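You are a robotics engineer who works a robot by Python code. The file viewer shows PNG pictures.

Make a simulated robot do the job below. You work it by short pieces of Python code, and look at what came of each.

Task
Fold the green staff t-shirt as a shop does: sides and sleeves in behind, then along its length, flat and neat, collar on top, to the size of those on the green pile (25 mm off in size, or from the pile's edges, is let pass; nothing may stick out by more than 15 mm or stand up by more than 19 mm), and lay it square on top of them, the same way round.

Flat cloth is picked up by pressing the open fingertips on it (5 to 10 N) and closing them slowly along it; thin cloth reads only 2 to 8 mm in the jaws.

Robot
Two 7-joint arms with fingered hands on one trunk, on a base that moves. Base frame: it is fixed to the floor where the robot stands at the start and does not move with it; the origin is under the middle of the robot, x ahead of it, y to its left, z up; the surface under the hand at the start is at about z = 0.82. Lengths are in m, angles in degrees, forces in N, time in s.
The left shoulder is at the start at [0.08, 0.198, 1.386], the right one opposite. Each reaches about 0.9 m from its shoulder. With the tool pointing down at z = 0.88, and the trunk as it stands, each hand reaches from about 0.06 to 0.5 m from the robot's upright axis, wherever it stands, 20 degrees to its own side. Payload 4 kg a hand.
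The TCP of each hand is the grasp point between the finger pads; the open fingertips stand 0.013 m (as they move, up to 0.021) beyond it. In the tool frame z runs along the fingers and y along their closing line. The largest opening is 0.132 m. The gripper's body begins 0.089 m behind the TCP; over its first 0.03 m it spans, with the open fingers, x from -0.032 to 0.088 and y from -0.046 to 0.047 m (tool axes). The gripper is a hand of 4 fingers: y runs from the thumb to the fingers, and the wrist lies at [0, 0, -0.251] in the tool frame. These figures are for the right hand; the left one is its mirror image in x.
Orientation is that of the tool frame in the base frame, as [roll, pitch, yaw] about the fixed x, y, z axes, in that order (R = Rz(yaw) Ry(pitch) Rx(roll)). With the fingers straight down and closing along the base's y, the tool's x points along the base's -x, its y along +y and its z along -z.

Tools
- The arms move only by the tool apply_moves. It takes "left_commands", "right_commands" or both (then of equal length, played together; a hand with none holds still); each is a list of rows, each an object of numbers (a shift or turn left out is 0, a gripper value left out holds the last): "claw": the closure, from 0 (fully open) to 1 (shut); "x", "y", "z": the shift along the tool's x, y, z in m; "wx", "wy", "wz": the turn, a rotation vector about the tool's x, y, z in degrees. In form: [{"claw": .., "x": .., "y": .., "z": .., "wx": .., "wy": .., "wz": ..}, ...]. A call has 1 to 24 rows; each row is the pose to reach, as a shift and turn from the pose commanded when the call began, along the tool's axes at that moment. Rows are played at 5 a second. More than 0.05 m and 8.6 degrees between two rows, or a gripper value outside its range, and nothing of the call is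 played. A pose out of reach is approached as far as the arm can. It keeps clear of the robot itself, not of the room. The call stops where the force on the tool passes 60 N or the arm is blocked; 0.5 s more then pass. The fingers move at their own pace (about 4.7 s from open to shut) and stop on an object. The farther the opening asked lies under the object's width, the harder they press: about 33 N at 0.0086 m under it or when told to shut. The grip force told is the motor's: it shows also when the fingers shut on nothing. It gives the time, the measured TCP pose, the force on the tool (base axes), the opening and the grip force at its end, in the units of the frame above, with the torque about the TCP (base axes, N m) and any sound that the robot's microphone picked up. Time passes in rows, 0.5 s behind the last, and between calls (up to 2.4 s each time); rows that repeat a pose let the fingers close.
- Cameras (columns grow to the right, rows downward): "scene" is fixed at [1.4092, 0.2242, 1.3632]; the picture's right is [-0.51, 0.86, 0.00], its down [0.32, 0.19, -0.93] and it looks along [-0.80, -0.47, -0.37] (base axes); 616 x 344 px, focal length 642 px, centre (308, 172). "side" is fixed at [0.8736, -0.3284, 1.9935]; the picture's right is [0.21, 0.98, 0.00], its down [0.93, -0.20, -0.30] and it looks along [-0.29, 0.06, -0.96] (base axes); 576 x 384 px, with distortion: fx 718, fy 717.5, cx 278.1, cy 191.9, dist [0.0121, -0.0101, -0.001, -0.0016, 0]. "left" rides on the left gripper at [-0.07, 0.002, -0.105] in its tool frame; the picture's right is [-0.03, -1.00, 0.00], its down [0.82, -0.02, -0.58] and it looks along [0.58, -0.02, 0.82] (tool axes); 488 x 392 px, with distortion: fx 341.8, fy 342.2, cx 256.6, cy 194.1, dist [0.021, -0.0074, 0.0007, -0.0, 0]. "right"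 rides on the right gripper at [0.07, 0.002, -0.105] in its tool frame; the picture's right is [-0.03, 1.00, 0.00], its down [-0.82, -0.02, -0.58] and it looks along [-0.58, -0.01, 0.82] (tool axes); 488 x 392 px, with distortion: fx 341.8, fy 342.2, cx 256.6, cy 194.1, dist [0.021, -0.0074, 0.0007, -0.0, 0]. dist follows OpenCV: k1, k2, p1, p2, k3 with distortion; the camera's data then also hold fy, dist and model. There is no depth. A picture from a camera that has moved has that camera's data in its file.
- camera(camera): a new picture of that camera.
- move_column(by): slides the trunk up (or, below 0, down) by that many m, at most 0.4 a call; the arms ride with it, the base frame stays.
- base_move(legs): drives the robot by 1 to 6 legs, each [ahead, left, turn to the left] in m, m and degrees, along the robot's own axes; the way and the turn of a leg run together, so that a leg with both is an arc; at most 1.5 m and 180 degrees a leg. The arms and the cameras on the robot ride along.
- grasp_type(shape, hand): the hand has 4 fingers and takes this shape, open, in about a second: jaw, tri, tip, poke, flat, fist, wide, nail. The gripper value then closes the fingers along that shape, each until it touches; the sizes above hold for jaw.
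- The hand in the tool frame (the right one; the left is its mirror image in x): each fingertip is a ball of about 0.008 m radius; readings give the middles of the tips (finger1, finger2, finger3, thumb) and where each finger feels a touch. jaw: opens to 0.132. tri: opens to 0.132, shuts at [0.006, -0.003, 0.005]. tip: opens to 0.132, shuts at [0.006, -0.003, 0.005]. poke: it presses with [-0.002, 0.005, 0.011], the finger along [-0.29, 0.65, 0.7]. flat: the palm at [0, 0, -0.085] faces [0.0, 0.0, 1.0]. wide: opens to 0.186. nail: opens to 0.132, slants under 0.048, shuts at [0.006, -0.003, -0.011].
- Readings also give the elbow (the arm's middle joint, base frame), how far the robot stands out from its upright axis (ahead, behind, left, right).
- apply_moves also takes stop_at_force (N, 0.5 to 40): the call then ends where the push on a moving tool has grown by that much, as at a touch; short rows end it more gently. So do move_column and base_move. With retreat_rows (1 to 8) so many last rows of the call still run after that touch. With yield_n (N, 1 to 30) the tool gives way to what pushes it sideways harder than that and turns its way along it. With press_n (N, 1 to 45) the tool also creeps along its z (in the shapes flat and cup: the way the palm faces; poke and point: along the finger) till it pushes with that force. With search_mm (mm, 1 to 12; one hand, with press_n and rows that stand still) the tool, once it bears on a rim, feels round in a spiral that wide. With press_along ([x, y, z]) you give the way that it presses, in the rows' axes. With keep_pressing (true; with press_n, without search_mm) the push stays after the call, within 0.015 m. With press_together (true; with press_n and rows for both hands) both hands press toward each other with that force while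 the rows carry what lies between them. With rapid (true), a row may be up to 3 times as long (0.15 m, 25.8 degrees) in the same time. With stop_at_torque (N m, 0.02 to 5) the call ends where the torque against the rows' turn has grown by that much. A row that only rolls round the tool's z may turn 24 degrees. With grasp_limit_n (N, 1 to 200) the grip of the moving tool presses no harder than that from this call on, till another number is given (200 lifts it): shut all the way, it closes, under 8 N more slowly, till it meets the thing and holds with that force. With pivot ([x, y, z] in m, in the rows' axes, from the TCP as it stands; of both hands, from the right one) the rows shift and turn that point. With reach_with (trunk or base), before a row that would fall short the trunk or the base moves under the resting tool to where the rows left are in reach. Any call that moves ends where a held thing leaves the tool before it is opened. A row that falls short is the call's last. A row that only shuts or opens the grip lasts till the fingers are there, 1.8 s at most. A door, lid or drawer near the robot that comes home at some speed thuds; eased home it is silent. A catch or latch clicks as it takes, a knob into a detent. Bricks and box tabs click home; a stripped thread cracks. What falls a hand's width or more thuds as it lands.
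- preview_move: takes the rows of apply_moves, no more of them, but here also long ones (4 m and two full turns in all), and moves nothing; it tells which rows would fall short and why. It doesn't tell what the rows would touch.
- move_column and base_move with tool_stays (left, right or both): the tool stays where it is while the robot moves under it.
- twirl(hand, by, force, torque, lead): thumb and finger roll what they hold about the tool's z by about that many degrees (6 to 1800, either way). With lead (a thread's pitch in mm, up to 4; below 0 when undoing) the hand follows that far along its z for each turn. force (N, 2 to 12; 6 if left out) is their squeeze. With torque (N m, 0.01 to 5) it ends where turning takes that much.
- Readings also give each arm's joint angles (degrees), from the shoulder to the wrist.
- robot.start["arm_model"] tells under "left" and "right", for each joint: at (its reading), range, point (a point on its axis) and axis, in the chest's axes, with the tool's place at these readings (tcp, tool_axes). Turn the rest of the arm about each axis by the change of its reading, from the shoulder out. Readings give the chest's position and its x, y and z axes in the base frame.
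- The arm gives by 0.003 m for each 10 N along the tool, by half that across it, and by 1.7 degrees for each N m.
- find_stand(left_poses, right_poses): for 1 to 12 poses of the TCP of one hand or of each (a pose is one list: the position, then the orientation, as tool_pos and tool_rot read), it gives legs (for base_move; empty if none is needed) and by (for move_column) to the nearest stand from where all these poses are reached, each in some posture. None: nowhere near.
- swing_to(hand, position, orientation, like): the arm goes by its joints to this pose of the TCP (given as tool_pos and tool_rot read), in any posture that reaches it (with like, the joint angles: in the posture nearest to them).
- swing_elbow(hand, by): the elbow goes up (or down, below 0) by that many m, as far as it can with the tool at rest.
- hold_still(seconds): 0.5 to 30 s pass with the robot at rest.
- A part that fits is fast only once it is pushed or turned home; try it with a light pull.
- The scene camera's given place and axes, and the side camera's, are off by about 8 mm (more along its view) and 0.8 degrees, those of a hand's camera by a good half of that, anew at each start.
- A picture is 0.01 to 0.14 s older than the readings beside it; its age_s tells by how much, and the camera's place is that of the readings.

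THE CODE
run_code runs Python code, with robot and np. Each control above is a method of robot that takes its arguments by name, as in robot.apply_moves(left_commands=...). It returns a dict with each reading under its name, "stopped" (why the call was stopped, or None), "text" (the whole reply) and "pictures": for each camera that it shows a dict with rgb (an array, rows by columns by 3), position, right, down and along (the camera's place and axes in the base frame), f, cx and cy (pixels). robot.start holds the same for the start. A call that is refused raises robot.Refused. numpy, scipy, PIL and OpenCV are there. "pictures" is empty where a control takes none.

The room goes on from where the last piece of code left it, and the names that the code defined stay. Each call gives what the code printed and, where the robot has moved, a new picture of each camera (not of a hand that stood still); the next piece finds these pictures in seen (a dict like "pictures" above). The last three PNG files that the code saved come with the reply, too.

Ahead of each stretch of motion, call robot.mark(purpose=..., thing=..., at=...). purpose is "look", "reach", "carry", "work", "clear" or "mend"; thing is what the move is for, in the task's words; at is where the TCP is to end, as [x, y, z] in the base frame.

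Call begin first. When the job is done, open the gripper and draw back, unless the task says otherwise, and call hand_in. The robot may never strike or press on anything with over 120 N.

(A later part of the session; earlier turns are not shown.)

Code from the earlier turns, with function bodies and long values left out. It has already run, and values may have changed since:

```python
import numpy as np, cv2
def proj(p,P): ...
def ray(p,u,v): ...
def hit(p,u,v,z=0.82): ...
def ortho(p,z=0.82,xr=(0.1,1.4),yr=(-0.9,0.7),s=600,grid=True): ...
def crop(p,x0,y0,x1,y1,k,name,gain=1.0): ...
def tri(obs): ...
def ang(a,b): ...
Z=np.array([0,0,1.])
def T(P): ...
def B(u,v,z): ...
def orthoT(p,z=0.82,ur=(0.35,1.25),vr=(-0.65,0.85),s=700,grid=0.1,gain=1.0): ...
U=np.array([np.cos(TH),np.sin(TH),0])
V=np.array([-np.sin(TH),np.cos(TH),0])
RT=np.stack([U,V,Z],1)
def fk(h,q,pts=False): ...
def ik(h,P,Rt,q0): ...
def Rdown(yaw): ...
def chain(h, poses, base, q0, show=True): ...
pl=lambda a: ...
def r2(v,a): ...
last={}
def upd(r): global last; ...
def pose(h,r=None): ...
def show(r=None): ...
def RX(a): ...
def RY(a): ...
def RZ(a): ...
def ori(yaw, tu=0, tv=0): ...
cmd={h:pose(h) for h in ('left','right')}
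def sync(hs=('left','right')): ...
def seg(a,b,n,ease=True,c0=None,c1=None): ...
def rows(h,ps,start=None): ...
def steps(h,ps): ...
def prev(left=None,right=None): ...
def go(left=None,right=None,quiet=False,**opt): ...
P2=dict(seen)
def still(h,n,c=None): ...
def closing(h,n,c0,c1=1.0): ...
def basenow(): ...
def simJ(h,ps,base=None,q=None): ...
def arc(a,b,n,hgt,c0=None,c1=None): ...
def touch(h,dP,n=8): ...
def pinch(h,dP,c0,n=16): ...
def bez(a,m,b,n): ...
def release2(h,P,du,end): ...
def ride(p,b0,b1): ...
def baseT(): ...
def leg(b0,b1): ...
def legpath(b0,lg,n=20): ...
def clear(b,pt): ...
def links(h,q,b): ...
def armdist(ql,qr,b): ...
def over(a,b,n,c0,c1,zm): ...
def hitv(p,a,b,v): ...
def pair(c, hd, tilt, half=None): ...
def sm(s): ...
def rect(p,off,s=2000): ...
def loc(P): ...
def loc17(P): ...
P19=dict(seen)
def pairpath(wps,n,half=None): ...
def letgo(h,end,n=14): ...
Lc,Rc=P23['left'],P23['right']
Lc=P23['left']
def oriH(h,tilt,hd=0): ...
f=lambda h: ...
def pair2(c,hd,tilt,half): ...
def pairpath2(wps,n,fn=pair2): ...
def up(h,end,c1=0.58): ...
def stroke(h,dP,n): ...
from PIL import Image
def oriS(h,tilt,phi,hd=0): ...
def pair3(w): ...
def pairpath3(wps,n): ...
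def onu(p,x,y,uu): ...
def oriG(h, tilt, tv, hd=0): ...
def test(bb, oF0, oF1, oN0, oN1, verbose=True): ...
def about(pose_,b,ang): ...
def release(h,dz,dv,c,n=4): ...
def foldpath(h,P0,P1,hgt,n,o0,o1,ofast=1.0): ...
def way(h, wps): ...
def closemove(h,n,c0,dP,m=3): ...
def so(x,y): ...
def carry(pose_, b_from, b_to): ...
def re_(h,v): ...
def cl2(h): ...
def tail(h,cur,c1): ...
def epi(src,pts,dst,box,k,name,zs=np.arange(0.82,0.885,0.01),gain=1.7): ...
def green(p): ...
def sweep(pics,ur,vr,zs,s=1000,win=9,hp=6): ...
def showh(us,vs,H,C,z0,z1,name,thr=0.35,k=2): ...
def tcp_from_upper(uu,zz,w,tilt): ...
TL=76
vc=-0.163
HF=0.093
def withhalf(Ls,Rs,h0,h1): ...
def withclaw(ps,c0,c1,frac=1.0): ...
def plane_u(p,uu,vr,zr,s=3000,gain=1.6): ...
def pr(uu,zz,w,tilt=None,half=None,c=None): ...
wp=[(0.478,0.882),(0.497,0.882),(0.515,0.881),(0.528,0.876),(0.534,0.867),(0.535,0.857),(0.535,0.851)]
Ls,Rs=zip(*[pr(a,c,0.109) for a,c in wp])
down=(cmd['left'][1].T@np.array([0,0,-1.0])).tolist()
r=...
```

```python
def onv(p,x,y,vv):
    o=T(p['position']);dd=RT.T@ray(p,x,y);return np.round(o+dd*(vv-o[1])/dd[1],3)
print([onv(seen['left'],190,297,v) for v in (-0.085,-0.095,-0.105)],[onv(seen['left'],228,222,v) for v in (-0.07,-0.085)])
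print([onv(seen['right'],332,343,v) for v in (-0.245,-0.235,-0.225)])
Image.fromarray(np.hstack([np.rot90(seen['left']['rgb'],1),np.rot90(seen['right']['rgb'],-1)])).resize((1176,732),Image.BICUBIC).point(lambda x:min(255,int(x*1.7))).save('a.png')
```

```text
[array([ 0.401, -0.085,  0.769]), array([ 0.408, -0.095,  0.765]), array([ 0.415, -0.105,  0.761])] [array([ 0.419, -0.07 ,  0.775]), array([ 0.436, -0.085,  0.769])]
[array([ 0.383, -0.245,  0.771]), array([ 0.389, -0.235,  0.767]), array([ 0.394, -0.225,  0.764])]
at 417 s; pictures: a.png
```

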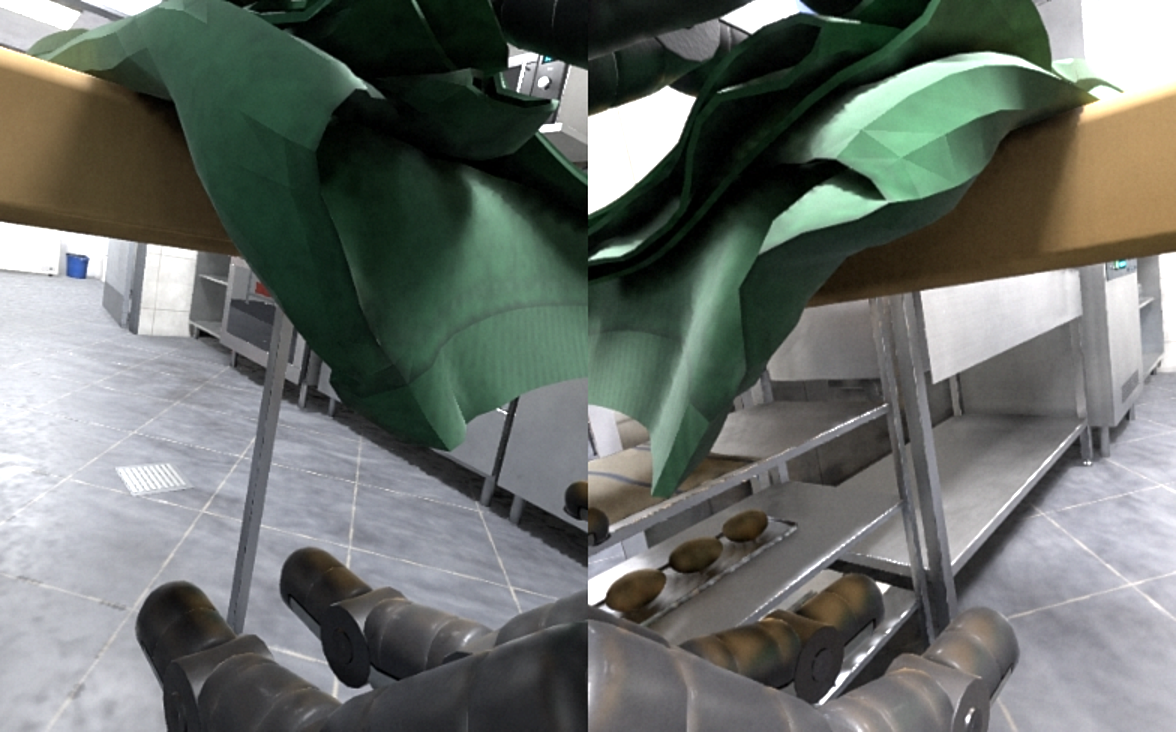

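```python
Ls=[];Rs=[];n=21
for i in range(1,n+1):
    c=0.167+(1-0.167)*i/n;w=max(0.132*(1-c),0.014);d=w+0.016;s=(0.109-w)/(0.109-0.014)
    tl=76-21*s**2.2;uu=0.4355+np.cos(np.radians(tl))*d;uu=min(uu,0.466)
    l,r_=pr(uu,0.8345+0.002*s,w,tl,None,c);Ls.append(l);Rs.append(r_)
    if i%3==0: print(round(c,2),round(tl,1),round(uu,4),np.round(l[0],4))
Ls+=[Ls[-1]]*3;Rs+=[Rs[-1]]*3
print(steps('left',Ls),np.round(simJ('left',Ls)[2::5],0))
robot.mark(purpose='reach',thing='folded green staff t-shirt, both shoulders with the hem',at=B(0.44,vc,0.827).tolist())
r=go(Ls,Rs)
for h in ('left','right'):
    P,R=pose(h);print(h,[np.round(P+R@np.array(t),3).tolist() for t in last[h+'_fingertips']])
```

```text
0.29 75.7 0.4628 [ 0.444 -0.07   0.783]
0.4 74.3 0.4611 [ 0.444 -0.07   0.791]
0.52 71.7 0.4602 [ 0.443 -0.07   0.8  ]
0.64 67.8 0.4593 [ 0.443 -0.07   0.808]
0.76 62.5 0.4574 [ 0.442 -0.07   0.817]
0.88 55.8 0.4533 [ 0.44  -0.07   0.826]
1.0 55.0 0.4527 [ 0.44  -0.07   0.827]
(np.float64(0.0029957729632587348), np.float64(2.40792798236292)) [[-51. -30.   4.  92.  73.  56.  95.   0.]
 [-50. -33.   6.  97.  81.  55.  87.   0.]
 [-47. -38.  12. 103.  97.  53.  71.   0.]
 [-42. -42.  20. 109. 118.  58.  45.   0.]
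 [-41. -42.  20. 109. 120.  58.  44.   0.]]
t 421.7 stopped None
base [ 0.038 -0.164] 0.2 chest z 1.3159
left [0.4396, -0.0704, 0.8294] z [ 0.826 -0.001 -0.564] x [-0.001 -1.    -0.   ] F [ 4.301 -1.06   7.3  ] w 0.0218 g 33.1 q [-42.1, -42.6, 20.0, 109.5, 118.3, 58.2, 45.1]
right [0.441, -0.2558, 0.8294] z [ 0.825  0.001 -0.565] x [-0.001 -1.    -0.003] F [4.526 1.27  8.6  ] w 0.0202 g 33.4 q [-41.3, -39.3, 13.6, 113.5, 119.0, 58.7, 43.9]
left [[0.437, -0.052, 0.829], [0.437, -0.088, 0.827], [0.452, -0.089, 0.843], [0.451, -0.051, 0.841]]
right [[0.439, -0.274, 0.829], [0.439, -0.237, 0.827], [0.452, -0.238, 0.84], [0.452, -0.274, 0.84]]
at 422 s; pictures: scene, right, left, side
```

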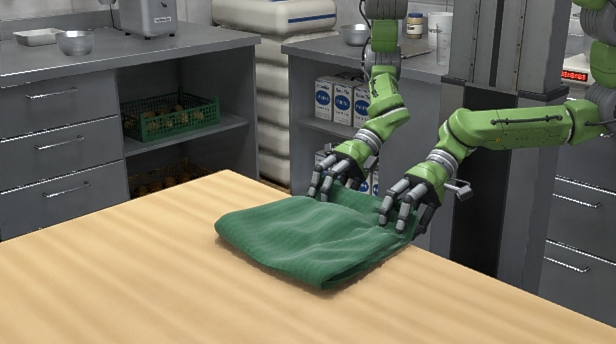

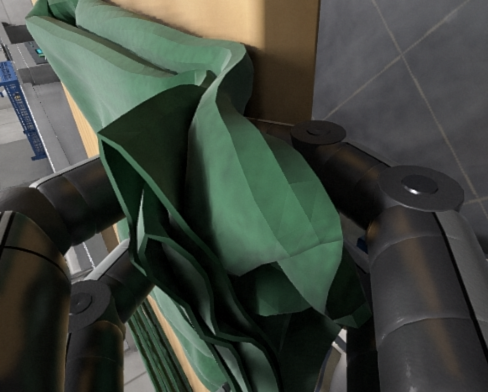

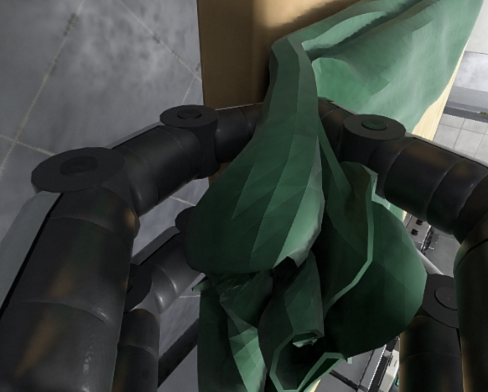

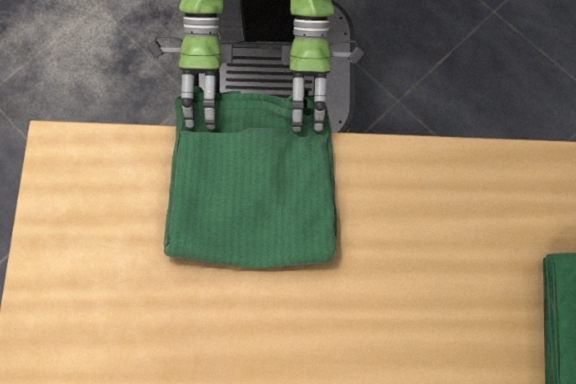

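```python
for xy in [(250,268),(170,256),(332,262),(165,245),(336,250)]: print(xy,np.round(T(hit(seen['side'],*xy,0.835)),3))
b=basenow()
for (uu,zz,tl) in [(0.49,1.12,40),(0.49,1.12,50),(0.51,1.13,40),(0.51,1.13,50),(0.53,1.15,45),(0.53,1.15,35)]:
    L2,R2=pairpath([[0.44,vc,0.829,0,55],[0.46,vc,0.95,0,52],[uu,vc,zz,0,tl]],10,HF)
    J=simJ('left',L2);print(uu,zz,tl,np.round(J[4],0),np.round(J[-1],0))
bb=(0.175,vc,0,b[3])
L3,R3=pairpath([[0.647,vc,1.13,0,45],[0.72,vc,1.09,0,35],[0.84,vc,1.0,0,20],[0.92,vc,0.915,0,10],[1.0,vc,0.925,0,35],[1.03,vc,0.93,0,45]],18,HF)
print(np.round(np.c_[[p[0][0] for p in L3],[p[0][2] for p in L3],simJ('left',L3,bb,J[-1,:7])],2))
```

```text
(250, 268) [ 0.703 -0.155  0.835]
(170, 256) [ 0.688 -0.288  0.835]
(332, 262) [ 0.687 -0.022  0.835]
(165, 245) [ 0.67  -0.297  0.835]
(336, 250) [ 0.667 -0.015  0.835]
0.49 1.12 40 [-34. -46.  43. 121. 128.  88.   5.   0.] [-26. -44.  86.  99. 115. 131. -31.   0.]
0.49 1.12 50 [-35. -47.  41. 121. 127.  85.   8.   0.] [-30. -44.  73. 113. 118. 117. -21.   0.]
0.51 1.13 40 [-34. -46.  44. 121. 128.  90.   3.   0.] [-25. -39.  88.  94. 116. 132. -34.   0.]
0.51 1.13 50 [-34. -46.  42. 121. 128.  86.   6.   0.] [-28. -40.  75. 108. 119. 118. -24.   0.]
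0.53 1.15 45 [-33. -46.  45. 121. 128.  91.   2.   0.] [-24. -34.  85.  94. 117. 128. -32.   0.]
0.53 1.15 35 [-32. -46.  48. 120. 127.  94.  -1.   0.] [-22. -29.  93.  80. 110. 144. -44.   0.]
[[  0.66   1.12 -24.4  -34.17  78.13  99.92 116.74 128.99 -31.95   0.01]
 [  0.68   1.12 -22.41 -30.32  78.13  94.58 118.27 129.68 -33.03   0.  ]
 [  0.69   1.11 -20.36 -25.33  77.44  88.22 119.99 130.22 -34.     0.  ]
 [  0.72   1.09 -18.41 -19.29  75.68  81.3  121.9  130.34 -34.65   0.  ]
 [  0.74   1.08 -16.64 -12.35  72.63  74.13 124.08 129.79 -34.79   0.  ]
 [  0.77   1.06 -15.06  -4.58  68.18  66.84 126.6  128.41 -34.34   0.  ]
 [  0.8    1.04 -13.7    3.87  62.35  59.55 129.5  126.06 -33.25   0.  ]
 [  0.82   1.01 -12.55  12.97  55.15  52.2  132.79 122.63 -31.52   0.  ]
 [  0.85   0.99 -11.58  22.95  46.33  44.57 136.56 117.91 -29.12   0.  ]
 [  0.88   0.95 -10.71  35.24  34.01  35.62 141.42 110.69 -25.55   0.01]
 [  0.9    0.92 -10.03  52.11  16.41  25.4  147.18 100.1  -20.76   0.02]
 [  0.92   0.92  -9.59  76.   -11.93  18.82 153.51  85.15 -14.72   4.83]
 [  0.95   0.92  -9.54  75.8  -12.13  18.85 155.27  77.91 -11.78   6.87]
 [  0.97   0.92  -9.74  75.04 -12.14  18.93 156.5   68.87  -7.63   0.94]
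 [  0.99   0.92  -9.92  64.71  -8.6   32.38 155.29  67.71  -6.78   0.01]
 [  1.01   0.93  -9.99  63.53  -9.13  33.39 156.1   60.07  -3.3    0.  ]
 [  1.02   0.93 -10.01  64.04 -10.14  31.95 156.66  52.6    0.3    0.  ]
 [  1.03   0.93 -10.03  65.26 -11.14  29.43 156.8   46.12   3.72   0.01]]
at 422 s; pictures: none, as the robot has not moved
```

```python
robot.mark(purpose='carry',thing='folded green staff t-shirt, onto the green pile',at=B(0.916,0.46,0.91).tolist())
sync()
Ls,Rs=pairpath([[0.44,vc,0.8294,0,55],[0.445,vc,0.87,0,55],[0.47,vc,0.98,0,52],[0.505,vc,1.13,0,46]],16,HF)
r=go(Ls,Rs)
```

```text
left synced, off 0.0063 0.5
right synced, off 0.0076 1.0
t 425.8 stopped None
base [ 0.038 -0.164] 0.2 chest z 1.3158
left [0.5085, -0.0697, 1.1247] z [ 0.713 -0.001 -0.701] x [-0.003 -1.    -0.002] F [ 0.331  1.118 -2.8  ] w 0.0186 g 33.4 q [-26.4, -38.2, 76.8, 105.5, 116.7, 126.2, -29.4]
right [0.5093, -0.2566, 1.1237] z [ 0.707 -0.003 -0.707] x [-0.001 -1.     0.003] F [ 0.971 -0.163 -1.4  ] w 0.019 g 33.1 q [-25.8, -33.2, 71.6, 108.5, 113.3, 131.2, -33.7]
at 426 s; pictures: scene, right, left, side
```

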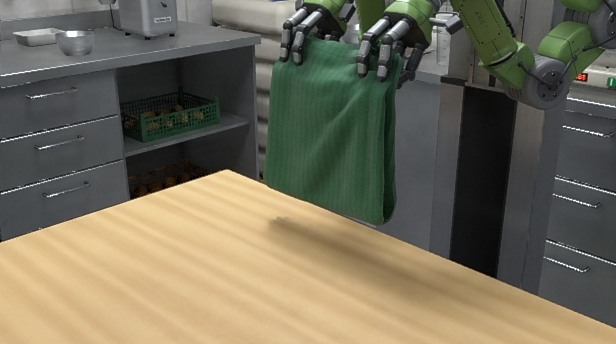

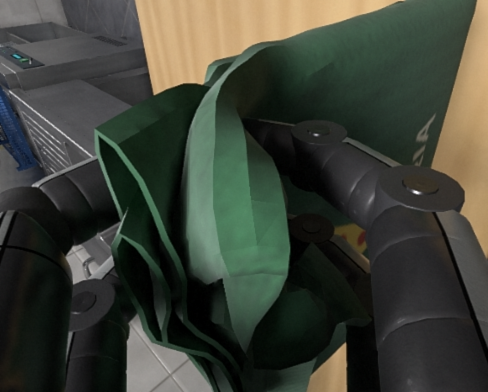

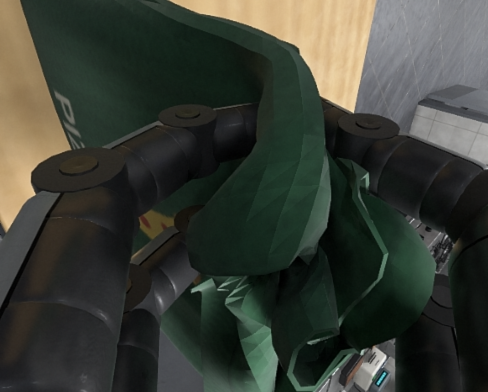

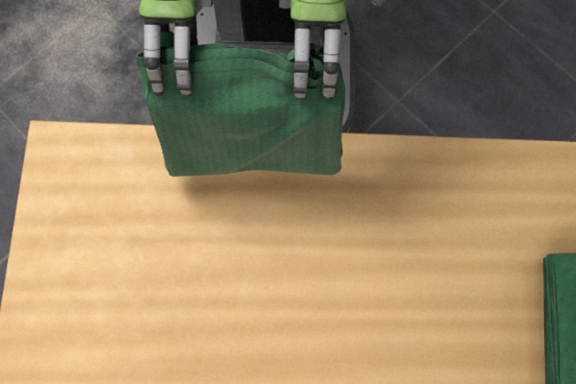

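```python
for n,(a,c) in dict(R=((169,174),(268,183)),L=((340,173),(382,224))).items():
    t=tri([(seen['side'],*a),(seen['scene'],*c)]);print(n,np.round(T(t[0] if isinstance(t,tuple) else t),3))
crop(seen['scene'],240,0,440,240,4,'c.png',1.7)
print([np.round(T(hit(seen['side'],x,y,z)),3) for (x,y,z) in [(545,256,0.825),(545,380,0.825),(556,256,0.878),(560,380,0.878)]])
crop(seen['side'],516,234,576,384,6,'c2.png',2.0)
```

```text
R [ 0.56  -0.291  0.886]
L [ 0.552 -0.015  0.893]
[array([0.66 , 0.332, 0.825]), array([0.86 , 0.318, 0.825]), array([0.672, 0.33 , 0.878]), array([0.862, 0.322, 0.878])]
at 426 s; pictures: c.png, c2.png
```

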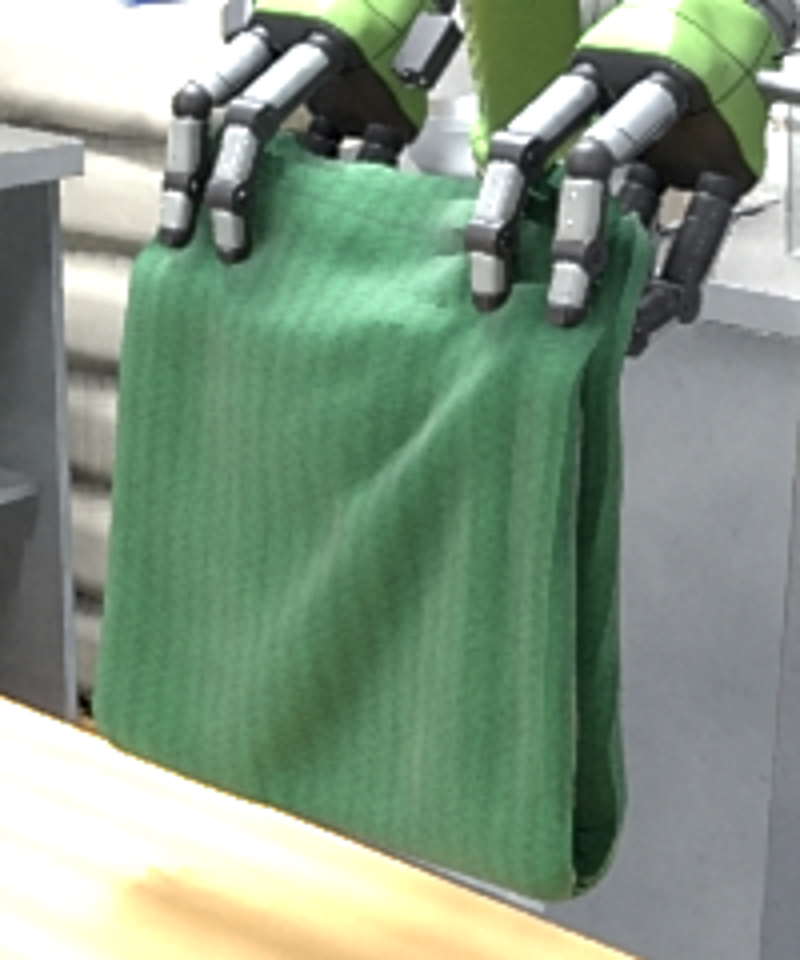

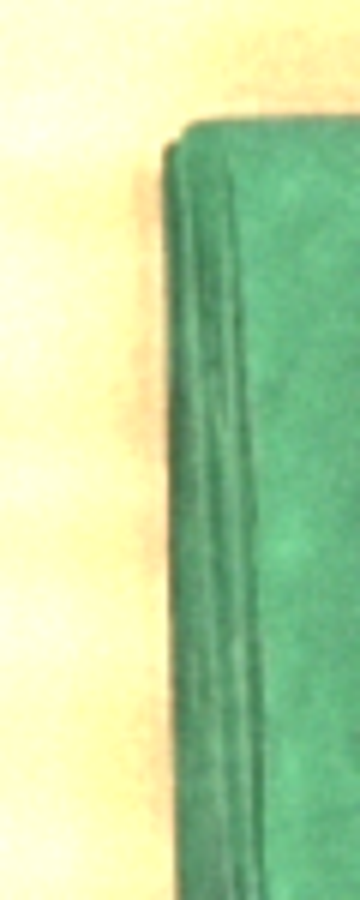

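```python
b=baseT();m=(0.09,0.40,0);e=(0.165,0.456,0)
r=upd(robot.base_move(legs=[leg(b,m),leg(m,e)]));sync();show()
```

```text
t 431.1 stopped None
base [0.158 0.473] 0.8 chest z 1.3158
left [0.6317, 0.5742, 1.1236] z [ 0.712  0.004 -0.702] x [ 0.006 -1.     0.   ] F [ 1.494  1.418 -0.3  ] w 0.0184 g 33.4 q [-26.5, -38.5, 76.7, 105.9, 116.7, 126.2, -29.4]
right [0.6351, 0.3872, 1.1233] z [ 0.706  0.001 -0.708] x [ 0.006 -1.     0.005] F [ 0.968  0.25  -0.6  ] w 0.0189 g 33.4 q [-25.9, -33.3, 71.6, 108.5, 113.1, 131.3, -33.6]
at 432 s; pictures: scene, right, left, side
```

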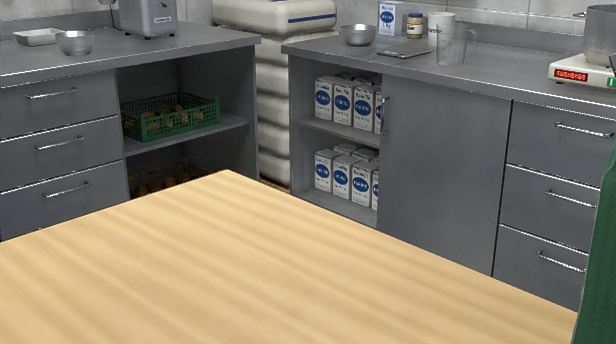

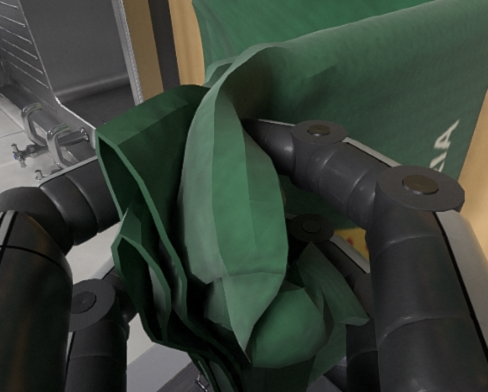

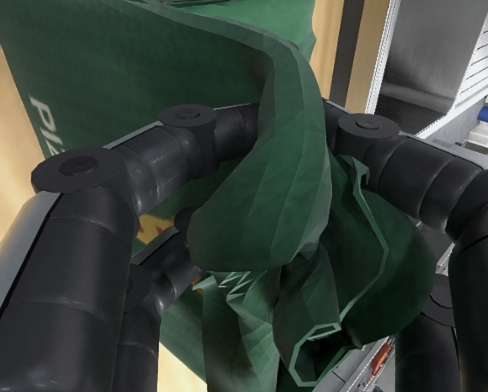

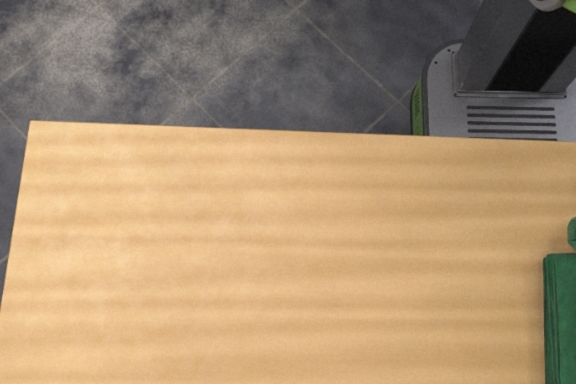

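```python
A=orthoT(seen['left'],0.878,(0.55,1.2),(0.2,0.7),1300,0.05,1.7);Bq=orthoT(seen['right'],0.878,(0.55,1.2),(0.2,0.7),1300,0.05,1.7)
Image.fromarray(np.hstack([A,Bq])).save('o2.png')
crop(seen['side'],506,200,576,330,7,'c2.png',2.0)
print([np.round(T(hit(seen['side'],568,236,z)),3) for z in (0.885,0.9,0.92)])
print([onu(seen['scene'],x,y,0.66) for x,y in [(572,343),(590,250),(605,170)]])
```

```text
[array([0.64 , 0.348, 0.885]), array([0.644, 0.342, 0.9  ]), array([0.649, 0.334, 0.92 ])]
[array([0.66 , 0.351, 0.907]), array([0.66 , 0.352, 1.028]), array([0.66 , 0.352, 1.121])]
at 432 s; pictures: o2.png, c2.png
```

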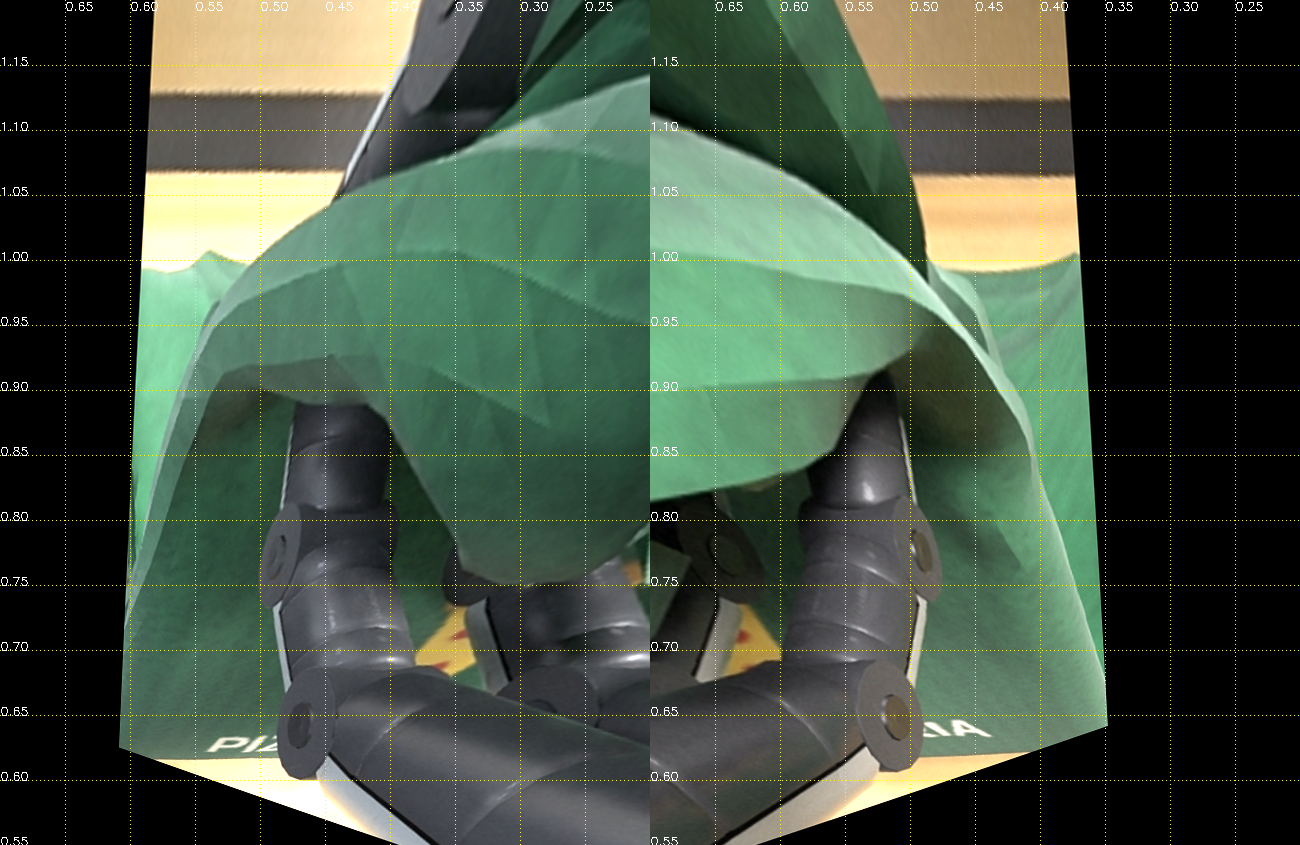

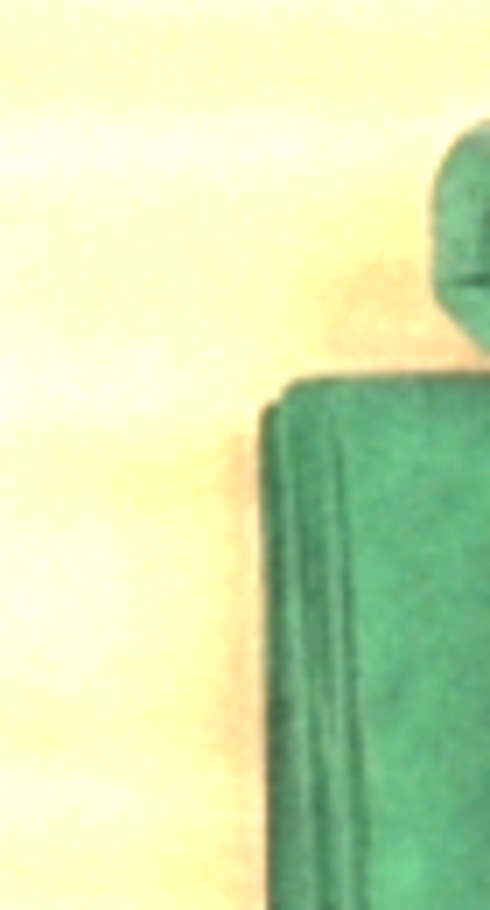

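```python
def ispic(x): return isinstance(x,dict) and 'rgb' in x
found={}
for k,v in list(globals().items()):
    if ispic(v): found[k]=v
    elif isinstance(v,dict):
        for k2,v2 in v.items():
            if ispic(v2): found[f'{k}.{k2}']=v2
            elif isinstance(v2,dict):
                for k3,v3 in v2.items():
                    if ispic(v3): found[f'{k}.{k2}.{k3}']=v3
for k,p in found.items():
    c=T(p['position'])
    if c[1]>0.15 and p['rgb'].shape[1]==488: print(k,np.round(c,3),np.round(RT.T@p['along'],2))
import glob,os
print(sorted(glob.glob('*.png'),key=os.path.getmtime))
```

```text
Traceback (most recent call last):
  File "code168", line 7, in <module>
    for k2,v2 in v.items():
                 ~~~~~~~^^
RuntimeError: dictionary changed size during iteration
at 432 s; pictures: none, as the robot has not moved
```

```python
found_=[]
for k,v in list(globals().items()):
    if k in('found','found_','v','v2','v3'): continue
    if ispic(v): found_.append((k,v))
    elif isinstance(v,dict):
        for k2,v2 in list(v.items()):
            if ispic(v2): found_.append((f'{k}.{k2}',v2))
            elif isinstance(v2,dict):
                for k3,v3 in list(v2.items()):
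                    if ispic(v3): found_.append((f'{k}.{k2}.{k3}',v3))
for k,p in found_:
    c=T(p['position'])
    if c[1]>0.15 and p['rgb'].shape[1]==488: print(k,np.round(c,3),np.round(RT.T@p['along'],2))
```

```text
seen.right [0.558 0.316 1.196] [ 0.58  0.58 -0.57]
seen.left [0.555 0.642 1.197] [ 0.6  -0.57 -0.56]
P2.left [0.777 0.172 1.252] [ 0.02  0.45 -0.89]
P3.left [0.646 0.171 0.954] [ 0.02 -0.58 -0.81]
P4.left [0.744 0.172 1.052] [ 0.01 -0.58 -0.82]
P5.left [0.562 0.174 0.968] [-0.07 -0.58 -0.81]
P6.left [0.854 0.172 0.954] [ 0.01 -0.58 -0.81]
P7.left [0.83  0.172 0.94 ] [ 0.02 -0.58 -0.81]
P8.left [0.603 0.177 1.16 ] [ 0.22 -0.58 -0.78]
P9.left [0.648 0.177 1.134] [ 0.22 -0.58 -0.78]
P10.left [0.5   0.179 1.205] [ 0.22 -0.58 -0.78]
P11.left [0.475 0.178 1.132] [ 0.16 -0.58 -0.8 ]
P12.left [0.654 0.178 1.132] [ 0.16 -0.58 -0.8 ]
P13.left [0.82  0.177 0.956] [ 0.02 -0.58 -0.82]
P14.left [0.758 0.169 1.077] [ 0.02 -0.58 -0.81]
P15.left [0.198 0.225 1.075] [ 0.46 -0.35 -0.81]
P18.left [0.419 0.207 1.339] [ 0.67 -0.09 -0.73]
Lc [0.631 0.609 1.162] [ 0.57  0.01 -0.82]
Rc [0.632 0.306 1.159] [ 0.56 -0.02 -0.83]
P19.right [0.812 0.24  1.338] [ 0.38  0.56 -0.74]
P19.left [0.833 0.612 1.34 ] [ 0.33 -0.6  -0.73]
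P20.right [0.887 0.277 1.151] [ 0.33  0.57 -0.75]
P20.left [0.89  0.649 1.153] [ 0.32 -0.58 -0.75]
P21.right [0.694 0.272 1.023] [ 0.3   0.58 -0.76]
P21.left [0.698 0.644 1.024] [ 0.29 -0.58 -0.76]
P22.right [0.617 0.273 0.986] [ 0.44  0.58 -0.69]
P22.left [0.62  0.645 0.985] [ 0.43 -0.58 -0.69]
P23.right [0.632 0.306 1.159] [ 0.56 -0.02 -0.83]
P23.left [0.631 0.609 1.162] [ 0.57  0.01 -0.82]
P24.right [0.882 0.358 0.992] [ 0.91 -0.02 -0.42]
P24.left [0.883 0.553 0.993] [ 0.91  0.02 -0.41]
at 432 s; pictures: none, as the robot has not moved
```

```python
A=orthoT(P19['left'],0.865,(0.6,1.2),(0.25,0.68),1400,0.05,1.6);Bq=orthoT(P19['right'],0.865,(0.6,1.2),(0.25,0.68),1400,0.05,1.6)
Image.fromarray(np.hstack([A,Bq])).save('o1.png')
A=orthoT(Lc,0.865,(0.6,1.2),(0.25,0.68),1400,0.05,1.6);Bq=orthoT(Rc,0.865,(0.6,1.2),(0.25,0.68),1400,0.05,1.6)
Image.fromarray(np.hstack([A,Bq])).save('o2.png')
Image.fromarray(orthoT(P2['left'],0.865,(0.6,1.2),(0.25,0.68),1400,0.05,1.6)).save('o3.png')
```

```text
at 432 s; pictures: o1.png, o2.png, o3.png
```

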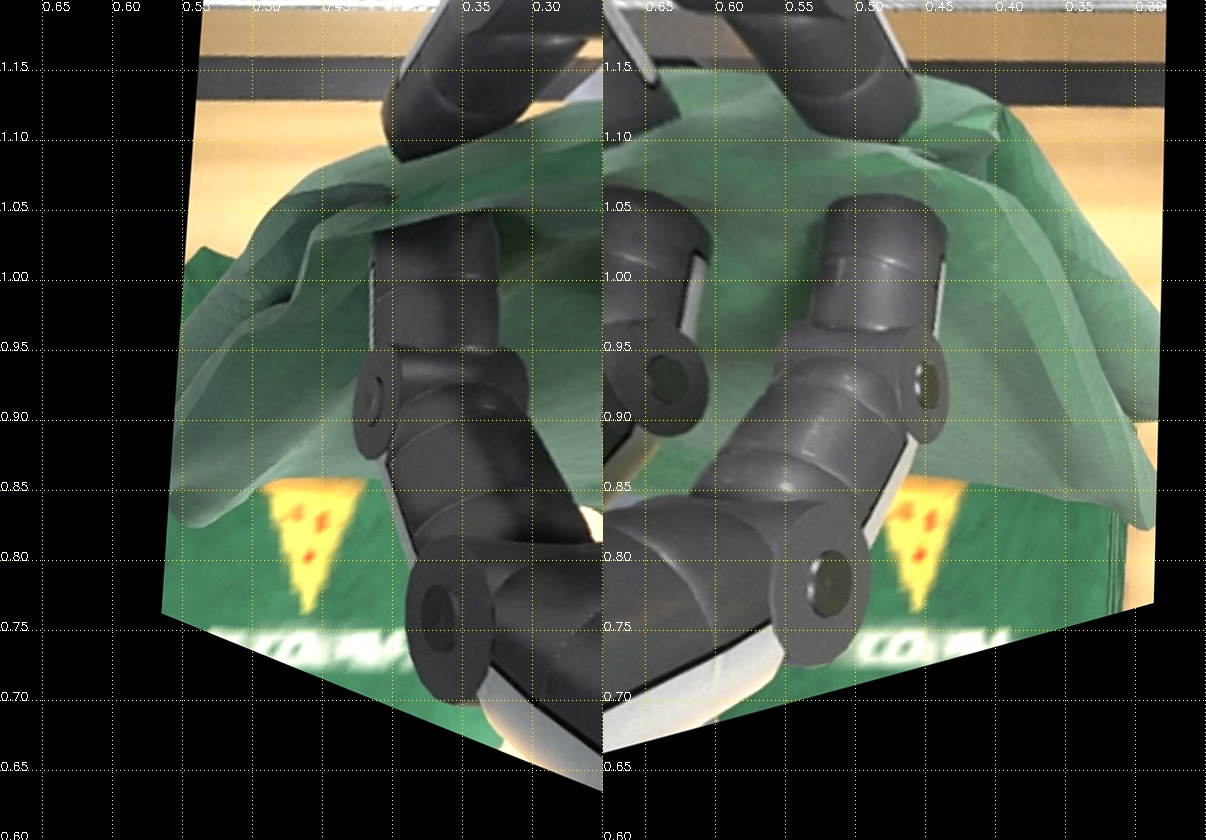

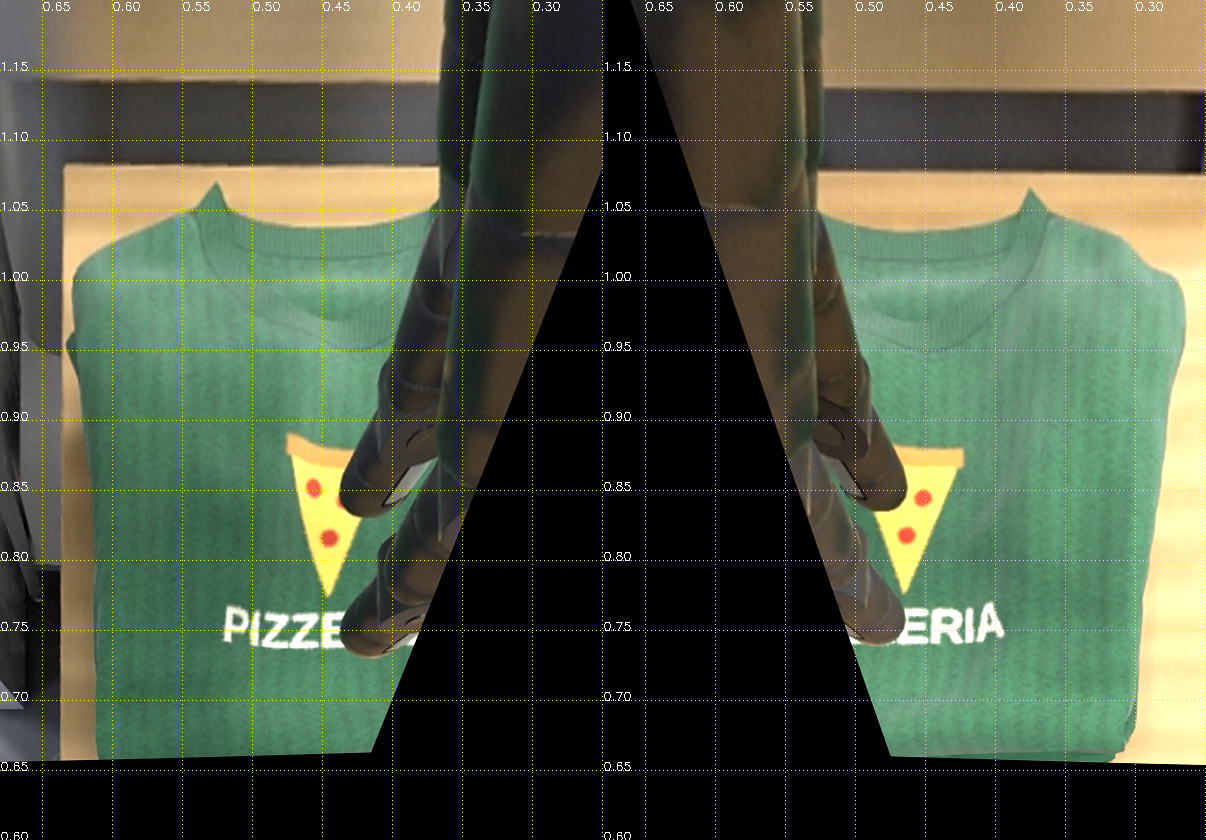

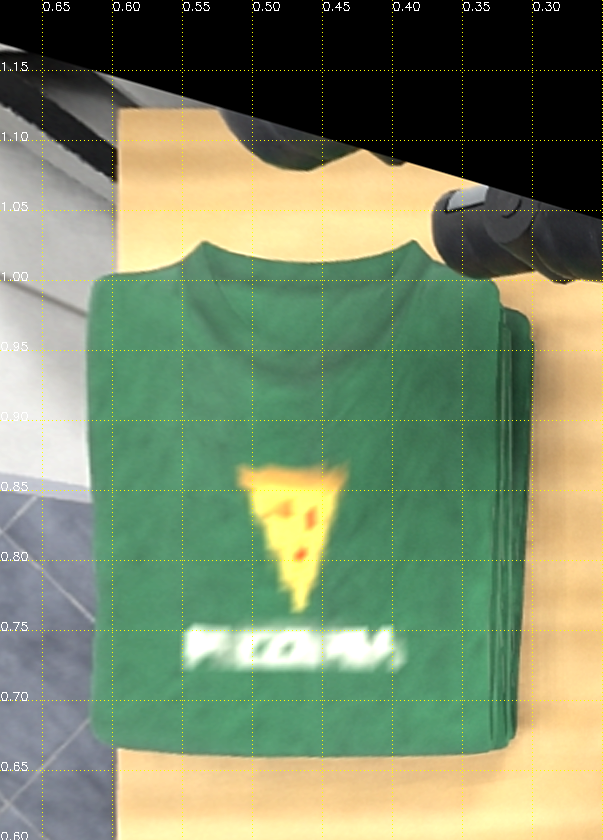

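```python
vc=0.463
c0=(cmd['left'][0]+cmd['right'][0])/2
Ls,Rs=pairpath([[c0[0],c0[1],c0[2],0.8,45.2],[0.636,0.466,1.105,0.2,44],[0.655,vc,1.088,0,41],[0.70,vc,1.068,0,36],[0.76,vc,1.018,0,27],[0.83,vc,0.957,0,17],[0.888,vc,0.917,0,12]],24,HF)
JL=simJ('left',Ls);JR=simJ('right',Rs)
print(np.round(np.c_[[p[0] for p in Ls],JL][1::2],3));print(np.round(JR[-1],1))
prev(Ls,Rs)
```

```text
[[  0.634   0.562   1.11  -28.701 -36.372  74.753 103.391 116.432 125.104 -26.699   0.   ]
 [  0.646   0.557   1.094 -27.641 -33.438  73.461  99.577 118.35  124.701 -26.439   0.001]
 [  0.67    0.556   1.08  -24.713 -27.556  72.77   92.187 120.971 125.144 -27.828   0.001]
 [  0.7     0.556   1.068 -21.892 -19.989  71.207  83.59  123.516 125.361 -29.107   0.001]
 [  0.727   0.556   1.048 -19.635 -12.422  68.021  75.386 126.185 124.881 -29.525   0.001]
 [  0.754   0.556   1.023 -17.763  -4.378  63.401  67.267 129.051 123.556 -29.271   0.001]
 [  0.781   0.556   1.    -16.203   4.455  57.61   59.067 131.995 121.491 -28.563   0.001]
 [  0.806   0.556   0.977 -14.944  13.794  50.665  51.038 135.102 118.508 -27.314   0.002]
 [  0.831   0.556   0.956 -13.956  23.527  42.625  43.454 138.475 114.19  -25.37    0.002]
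 [  0.855   0.556   0.939 -13.199  33.622  33.664  36.288 141.981 108.694 -22.901   0.003]
 [  0.874   0.556   0.926 -12.651  43.87   24.04   29.647 145.371 102.521 -20.204   0.004]
 [  0.888   0.556   0.917 -12.304  53.508  14.465  24.109 148.306  96.46  -17.639   0.005]]
[ -7.6  47.8  17.   31.3 146.7 101.7 -23.2   0. ]
left max step [0.018 2.08 ]
right max step [0.018 2.08 ]
every row is in reach
left fingertips at the last pose, as now bent (base frame): [[0.999, 0.334, 0.919], [0.99, 0.299, 0.919], [1.01, 0.294, 0.918], [1.017, 0.33, 0.918]]
right fingertips at the last pose, as now bent (base frame): [[0.943, 0.12, 0.92], [0.951, 0.155, 0.918], [0.969, 0.15, 0.918], [0.961, 0.115, 0.919]]
at 434 s; pictures: scene, side
```

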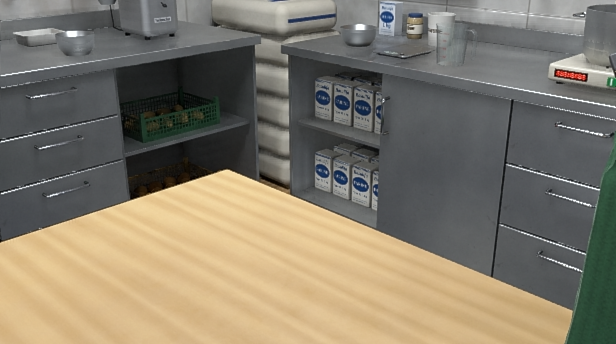

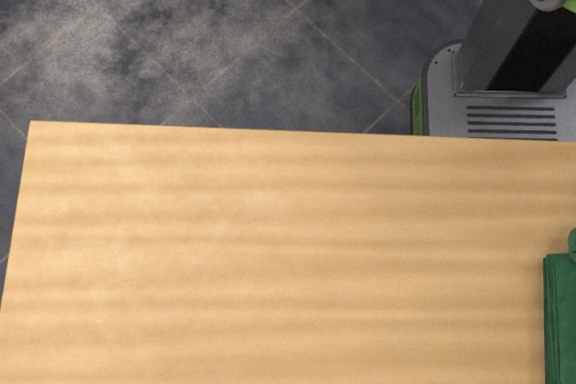

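```python
Ls,Rs=pairpath([[c0[0],c0[1],c0[2],0.8,45.2],[0.624,0.465,1.108,0.2,44.5],[0.645,vc,1.088,0,42],[0.70,vc,1.066,0,36],[0.76,vc,1.017,0,27],[0.83,vc,0.957,0,17],[0.886,vc,0.918,0,12]],24,HF)
r=go(Ls,Rs)
```

```text
t 440.2 stopped None
base [0.158 0.473] 0.7 chest z 1.3158
left [0.8857, 0.5548, 0.9199] z [ 0.211  0.    -0.977] x [ 0.001 -1.     0.   ] F [ 0.377 -1.865  0.2  ] w 0.017 g 32.9 q [-12.1, 49.1, 19.2, 26.5, 147.0, 99.6, -19.1]
right [0.8853, 0.3686, 0.9189] z [ 0.211 -0.002 -0.977] x [-0.001 -1.     0.002] F [-0.75  -0.296  0.2  ] w 0.0182 g 32.3 q [-8.1, 45.0, 19.9, 33.3, 145.4, 104.0, -23.9]
at 440 s; pictures: scene, right, left, side
```

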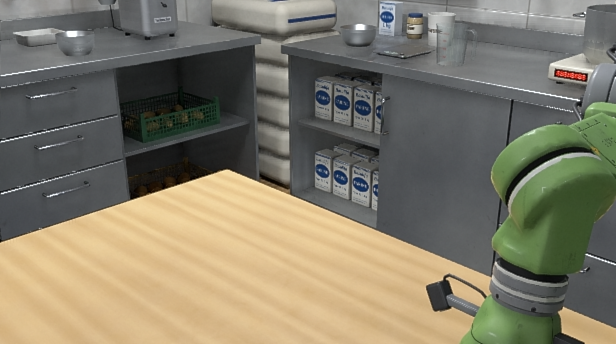

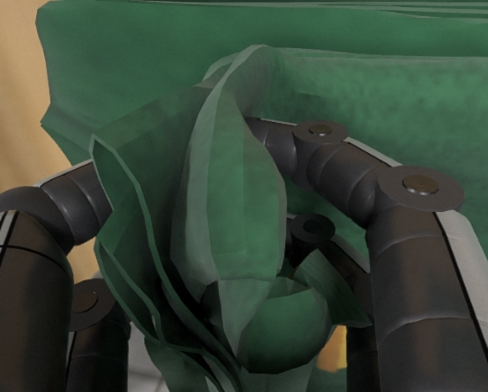

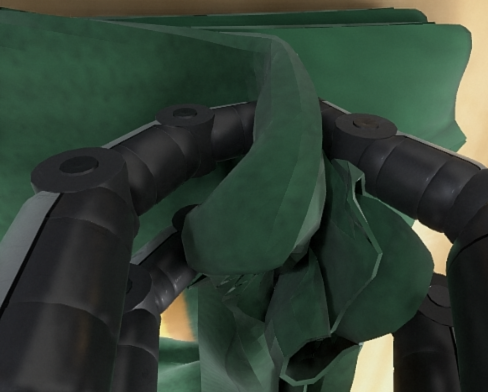

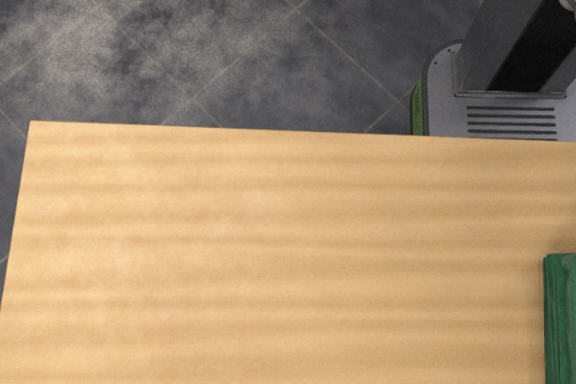

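```python
crop(seen['side'],516,234,576,384,7,'c2.png',2.0)
A=orthoT(seen['left'],0.86,(0.72,1.1),(0.28,0.65),1700,0.05,1.8);Bq=orthoT(seen['right'],0.86,(0.72,1.1),(0.28,0.65),1700,0.05,1.8)
Image.fromarray(np.hstack([A,Bq])).save('o2.png')
print(np.round(T(seen['left']['position']),3),np.round(T(seen['right']['position']),3))
```

```text
[0.862 0.624 1.023] [0.86  0.299 1.021]
at 440 s; pictures: c2.png, o2.png
```

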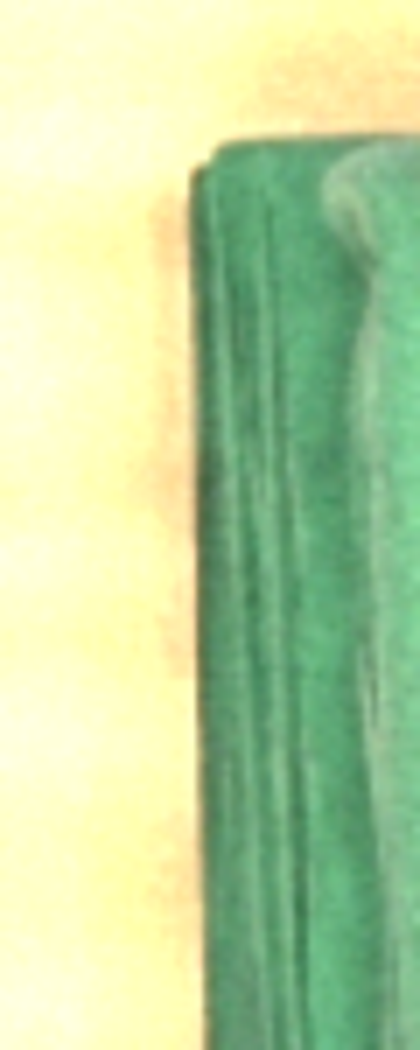

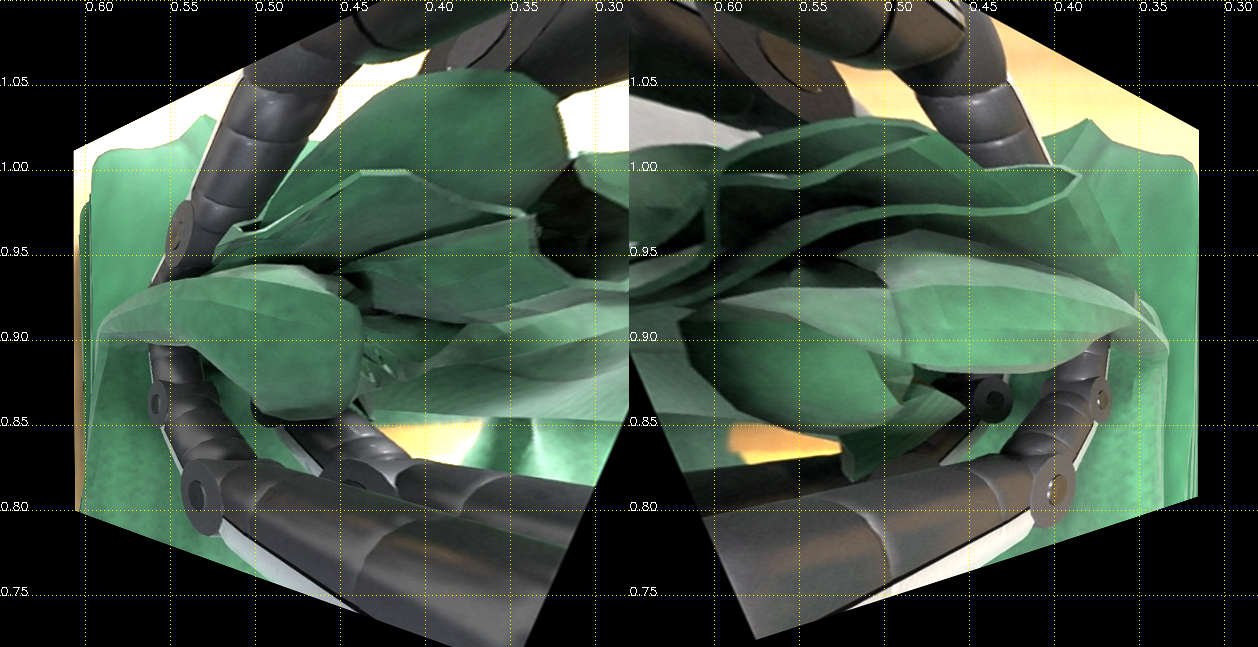

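```python
def pn(un,zn,w,tilt,c,v=0.457,half=HF):
    t=np.radians(tilt);zt=np.array([np.sin(t),-np.cos(t)]);up=np.array([np.cos(t),np.sin(t)])
    q=np.array([un,zn])+(w/2+0.008)*up-0.005*zt;l,r_=pair([q[0],v,q[1]],0,tilt,half);return (l[0],l[1],c),(r_[0],r_[1],c)
wp=[(0.8795,0.9075,0.006,12.5,1.0,0.460),(0.884,0.904,0.006,13.5,1.0,0.4575),(0.887,0.902,0.006,14.5,1.0,0.457)]
n=18
for i in range(1,n+1):
    c=1-0.43*min(1,i/10);w=max(0.006,0.132*(1-c));s=max(0,(i-3)/(n-3))
    wp.append((0.887+0.004*min(i,3)/3+0.112*s,0.902+0.010*s**0.6,w,14.5+4*min(i,3)/3+30*s,c,0.457))
wp+=[(1.008,0.922,0.057,49,0.57,0.457),(1.005,0.942,0.057,48,0.55,0.457),(0.99,0.965,0.06,45,0.52,0.457)]
Ls,Rs=map(list,zip(*[pn(*w) for w in wp]))
JL=simJ('left',Ls);print(np.round(np.c_[[p[0] for p in Ls],JL][1::2],3))
prev(Ls,Rs)
```

```text
[[  0.894   0.55    0.911 -12.568  53.084  13.72   24.794 148.986  93.914 -16.112   0.001]
 [  0.898   0.55    0.91  -12.729  50.153  15.284  27.385 149.026  92.543 -15.344   0.002]
 [  0.905   0.55    0.912 -12.801  48.462  15.987  29.377 149.278  90.466 -14.356   0.001]
 [  0.925   0.55    0.918 -12.741  50.278  13.631  29.447 150.576  84.858 -11.936   0.001]
 [  0.944   0.55    0.923 -12.68   52.353  10.943  29.143 151.857  78.791  -9.333   0.001]
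 [  0.962   0.55    0.929 -12.619  54.708   8.02   28.473 153.017  72.434  -6.59    0.002]
 [  0.978   0.55    0.934 -12.6    56.046   5.753  28.373 153.812  66.437  -3.898   0.001]
 [  0.991   0.55    0.936 -12.618  56.528   3.986  28.699 154.281  60.616  -1.126   0.001]
 [  1.004   0.55    0.939 -12.624  57.776   1.587  28.233 154.551  54.105   2.177   0.002]
 [  1.017   0.55    0.941 -12.615  60.247  -1.789  26.573 154.39   46.602   6.418   0.003]
 [  1.028   0.55    0.953 -12.541  63.69   -4.439  24.277 153.923  42.083   9.225   0.001]
 [  1.013   0.55    0.995 -12.601  54.514   8.187  33.731 152.823  61.614  -1.737   0.006]]
left max step [0.026 3.   ]
right max step [0.026 3.   ]
every row is in reach
left fingertips at the last pose, as now bent (base frame): [[1.119, 0.297, 0.994], [1.11, 0.262, 0.994], [1.126, 0.258, 1.006], [1.134, 0.294, 1.005]]
right fingertips at the last pose, as now bent (base frame): [[1.063, 0.082, 0.996], [1.072, 0.117, 0.994], [1.087, 0.113, 1.004], [1.078, 0.079, 1.005]]
at 440 s; pictures: scene, side
```

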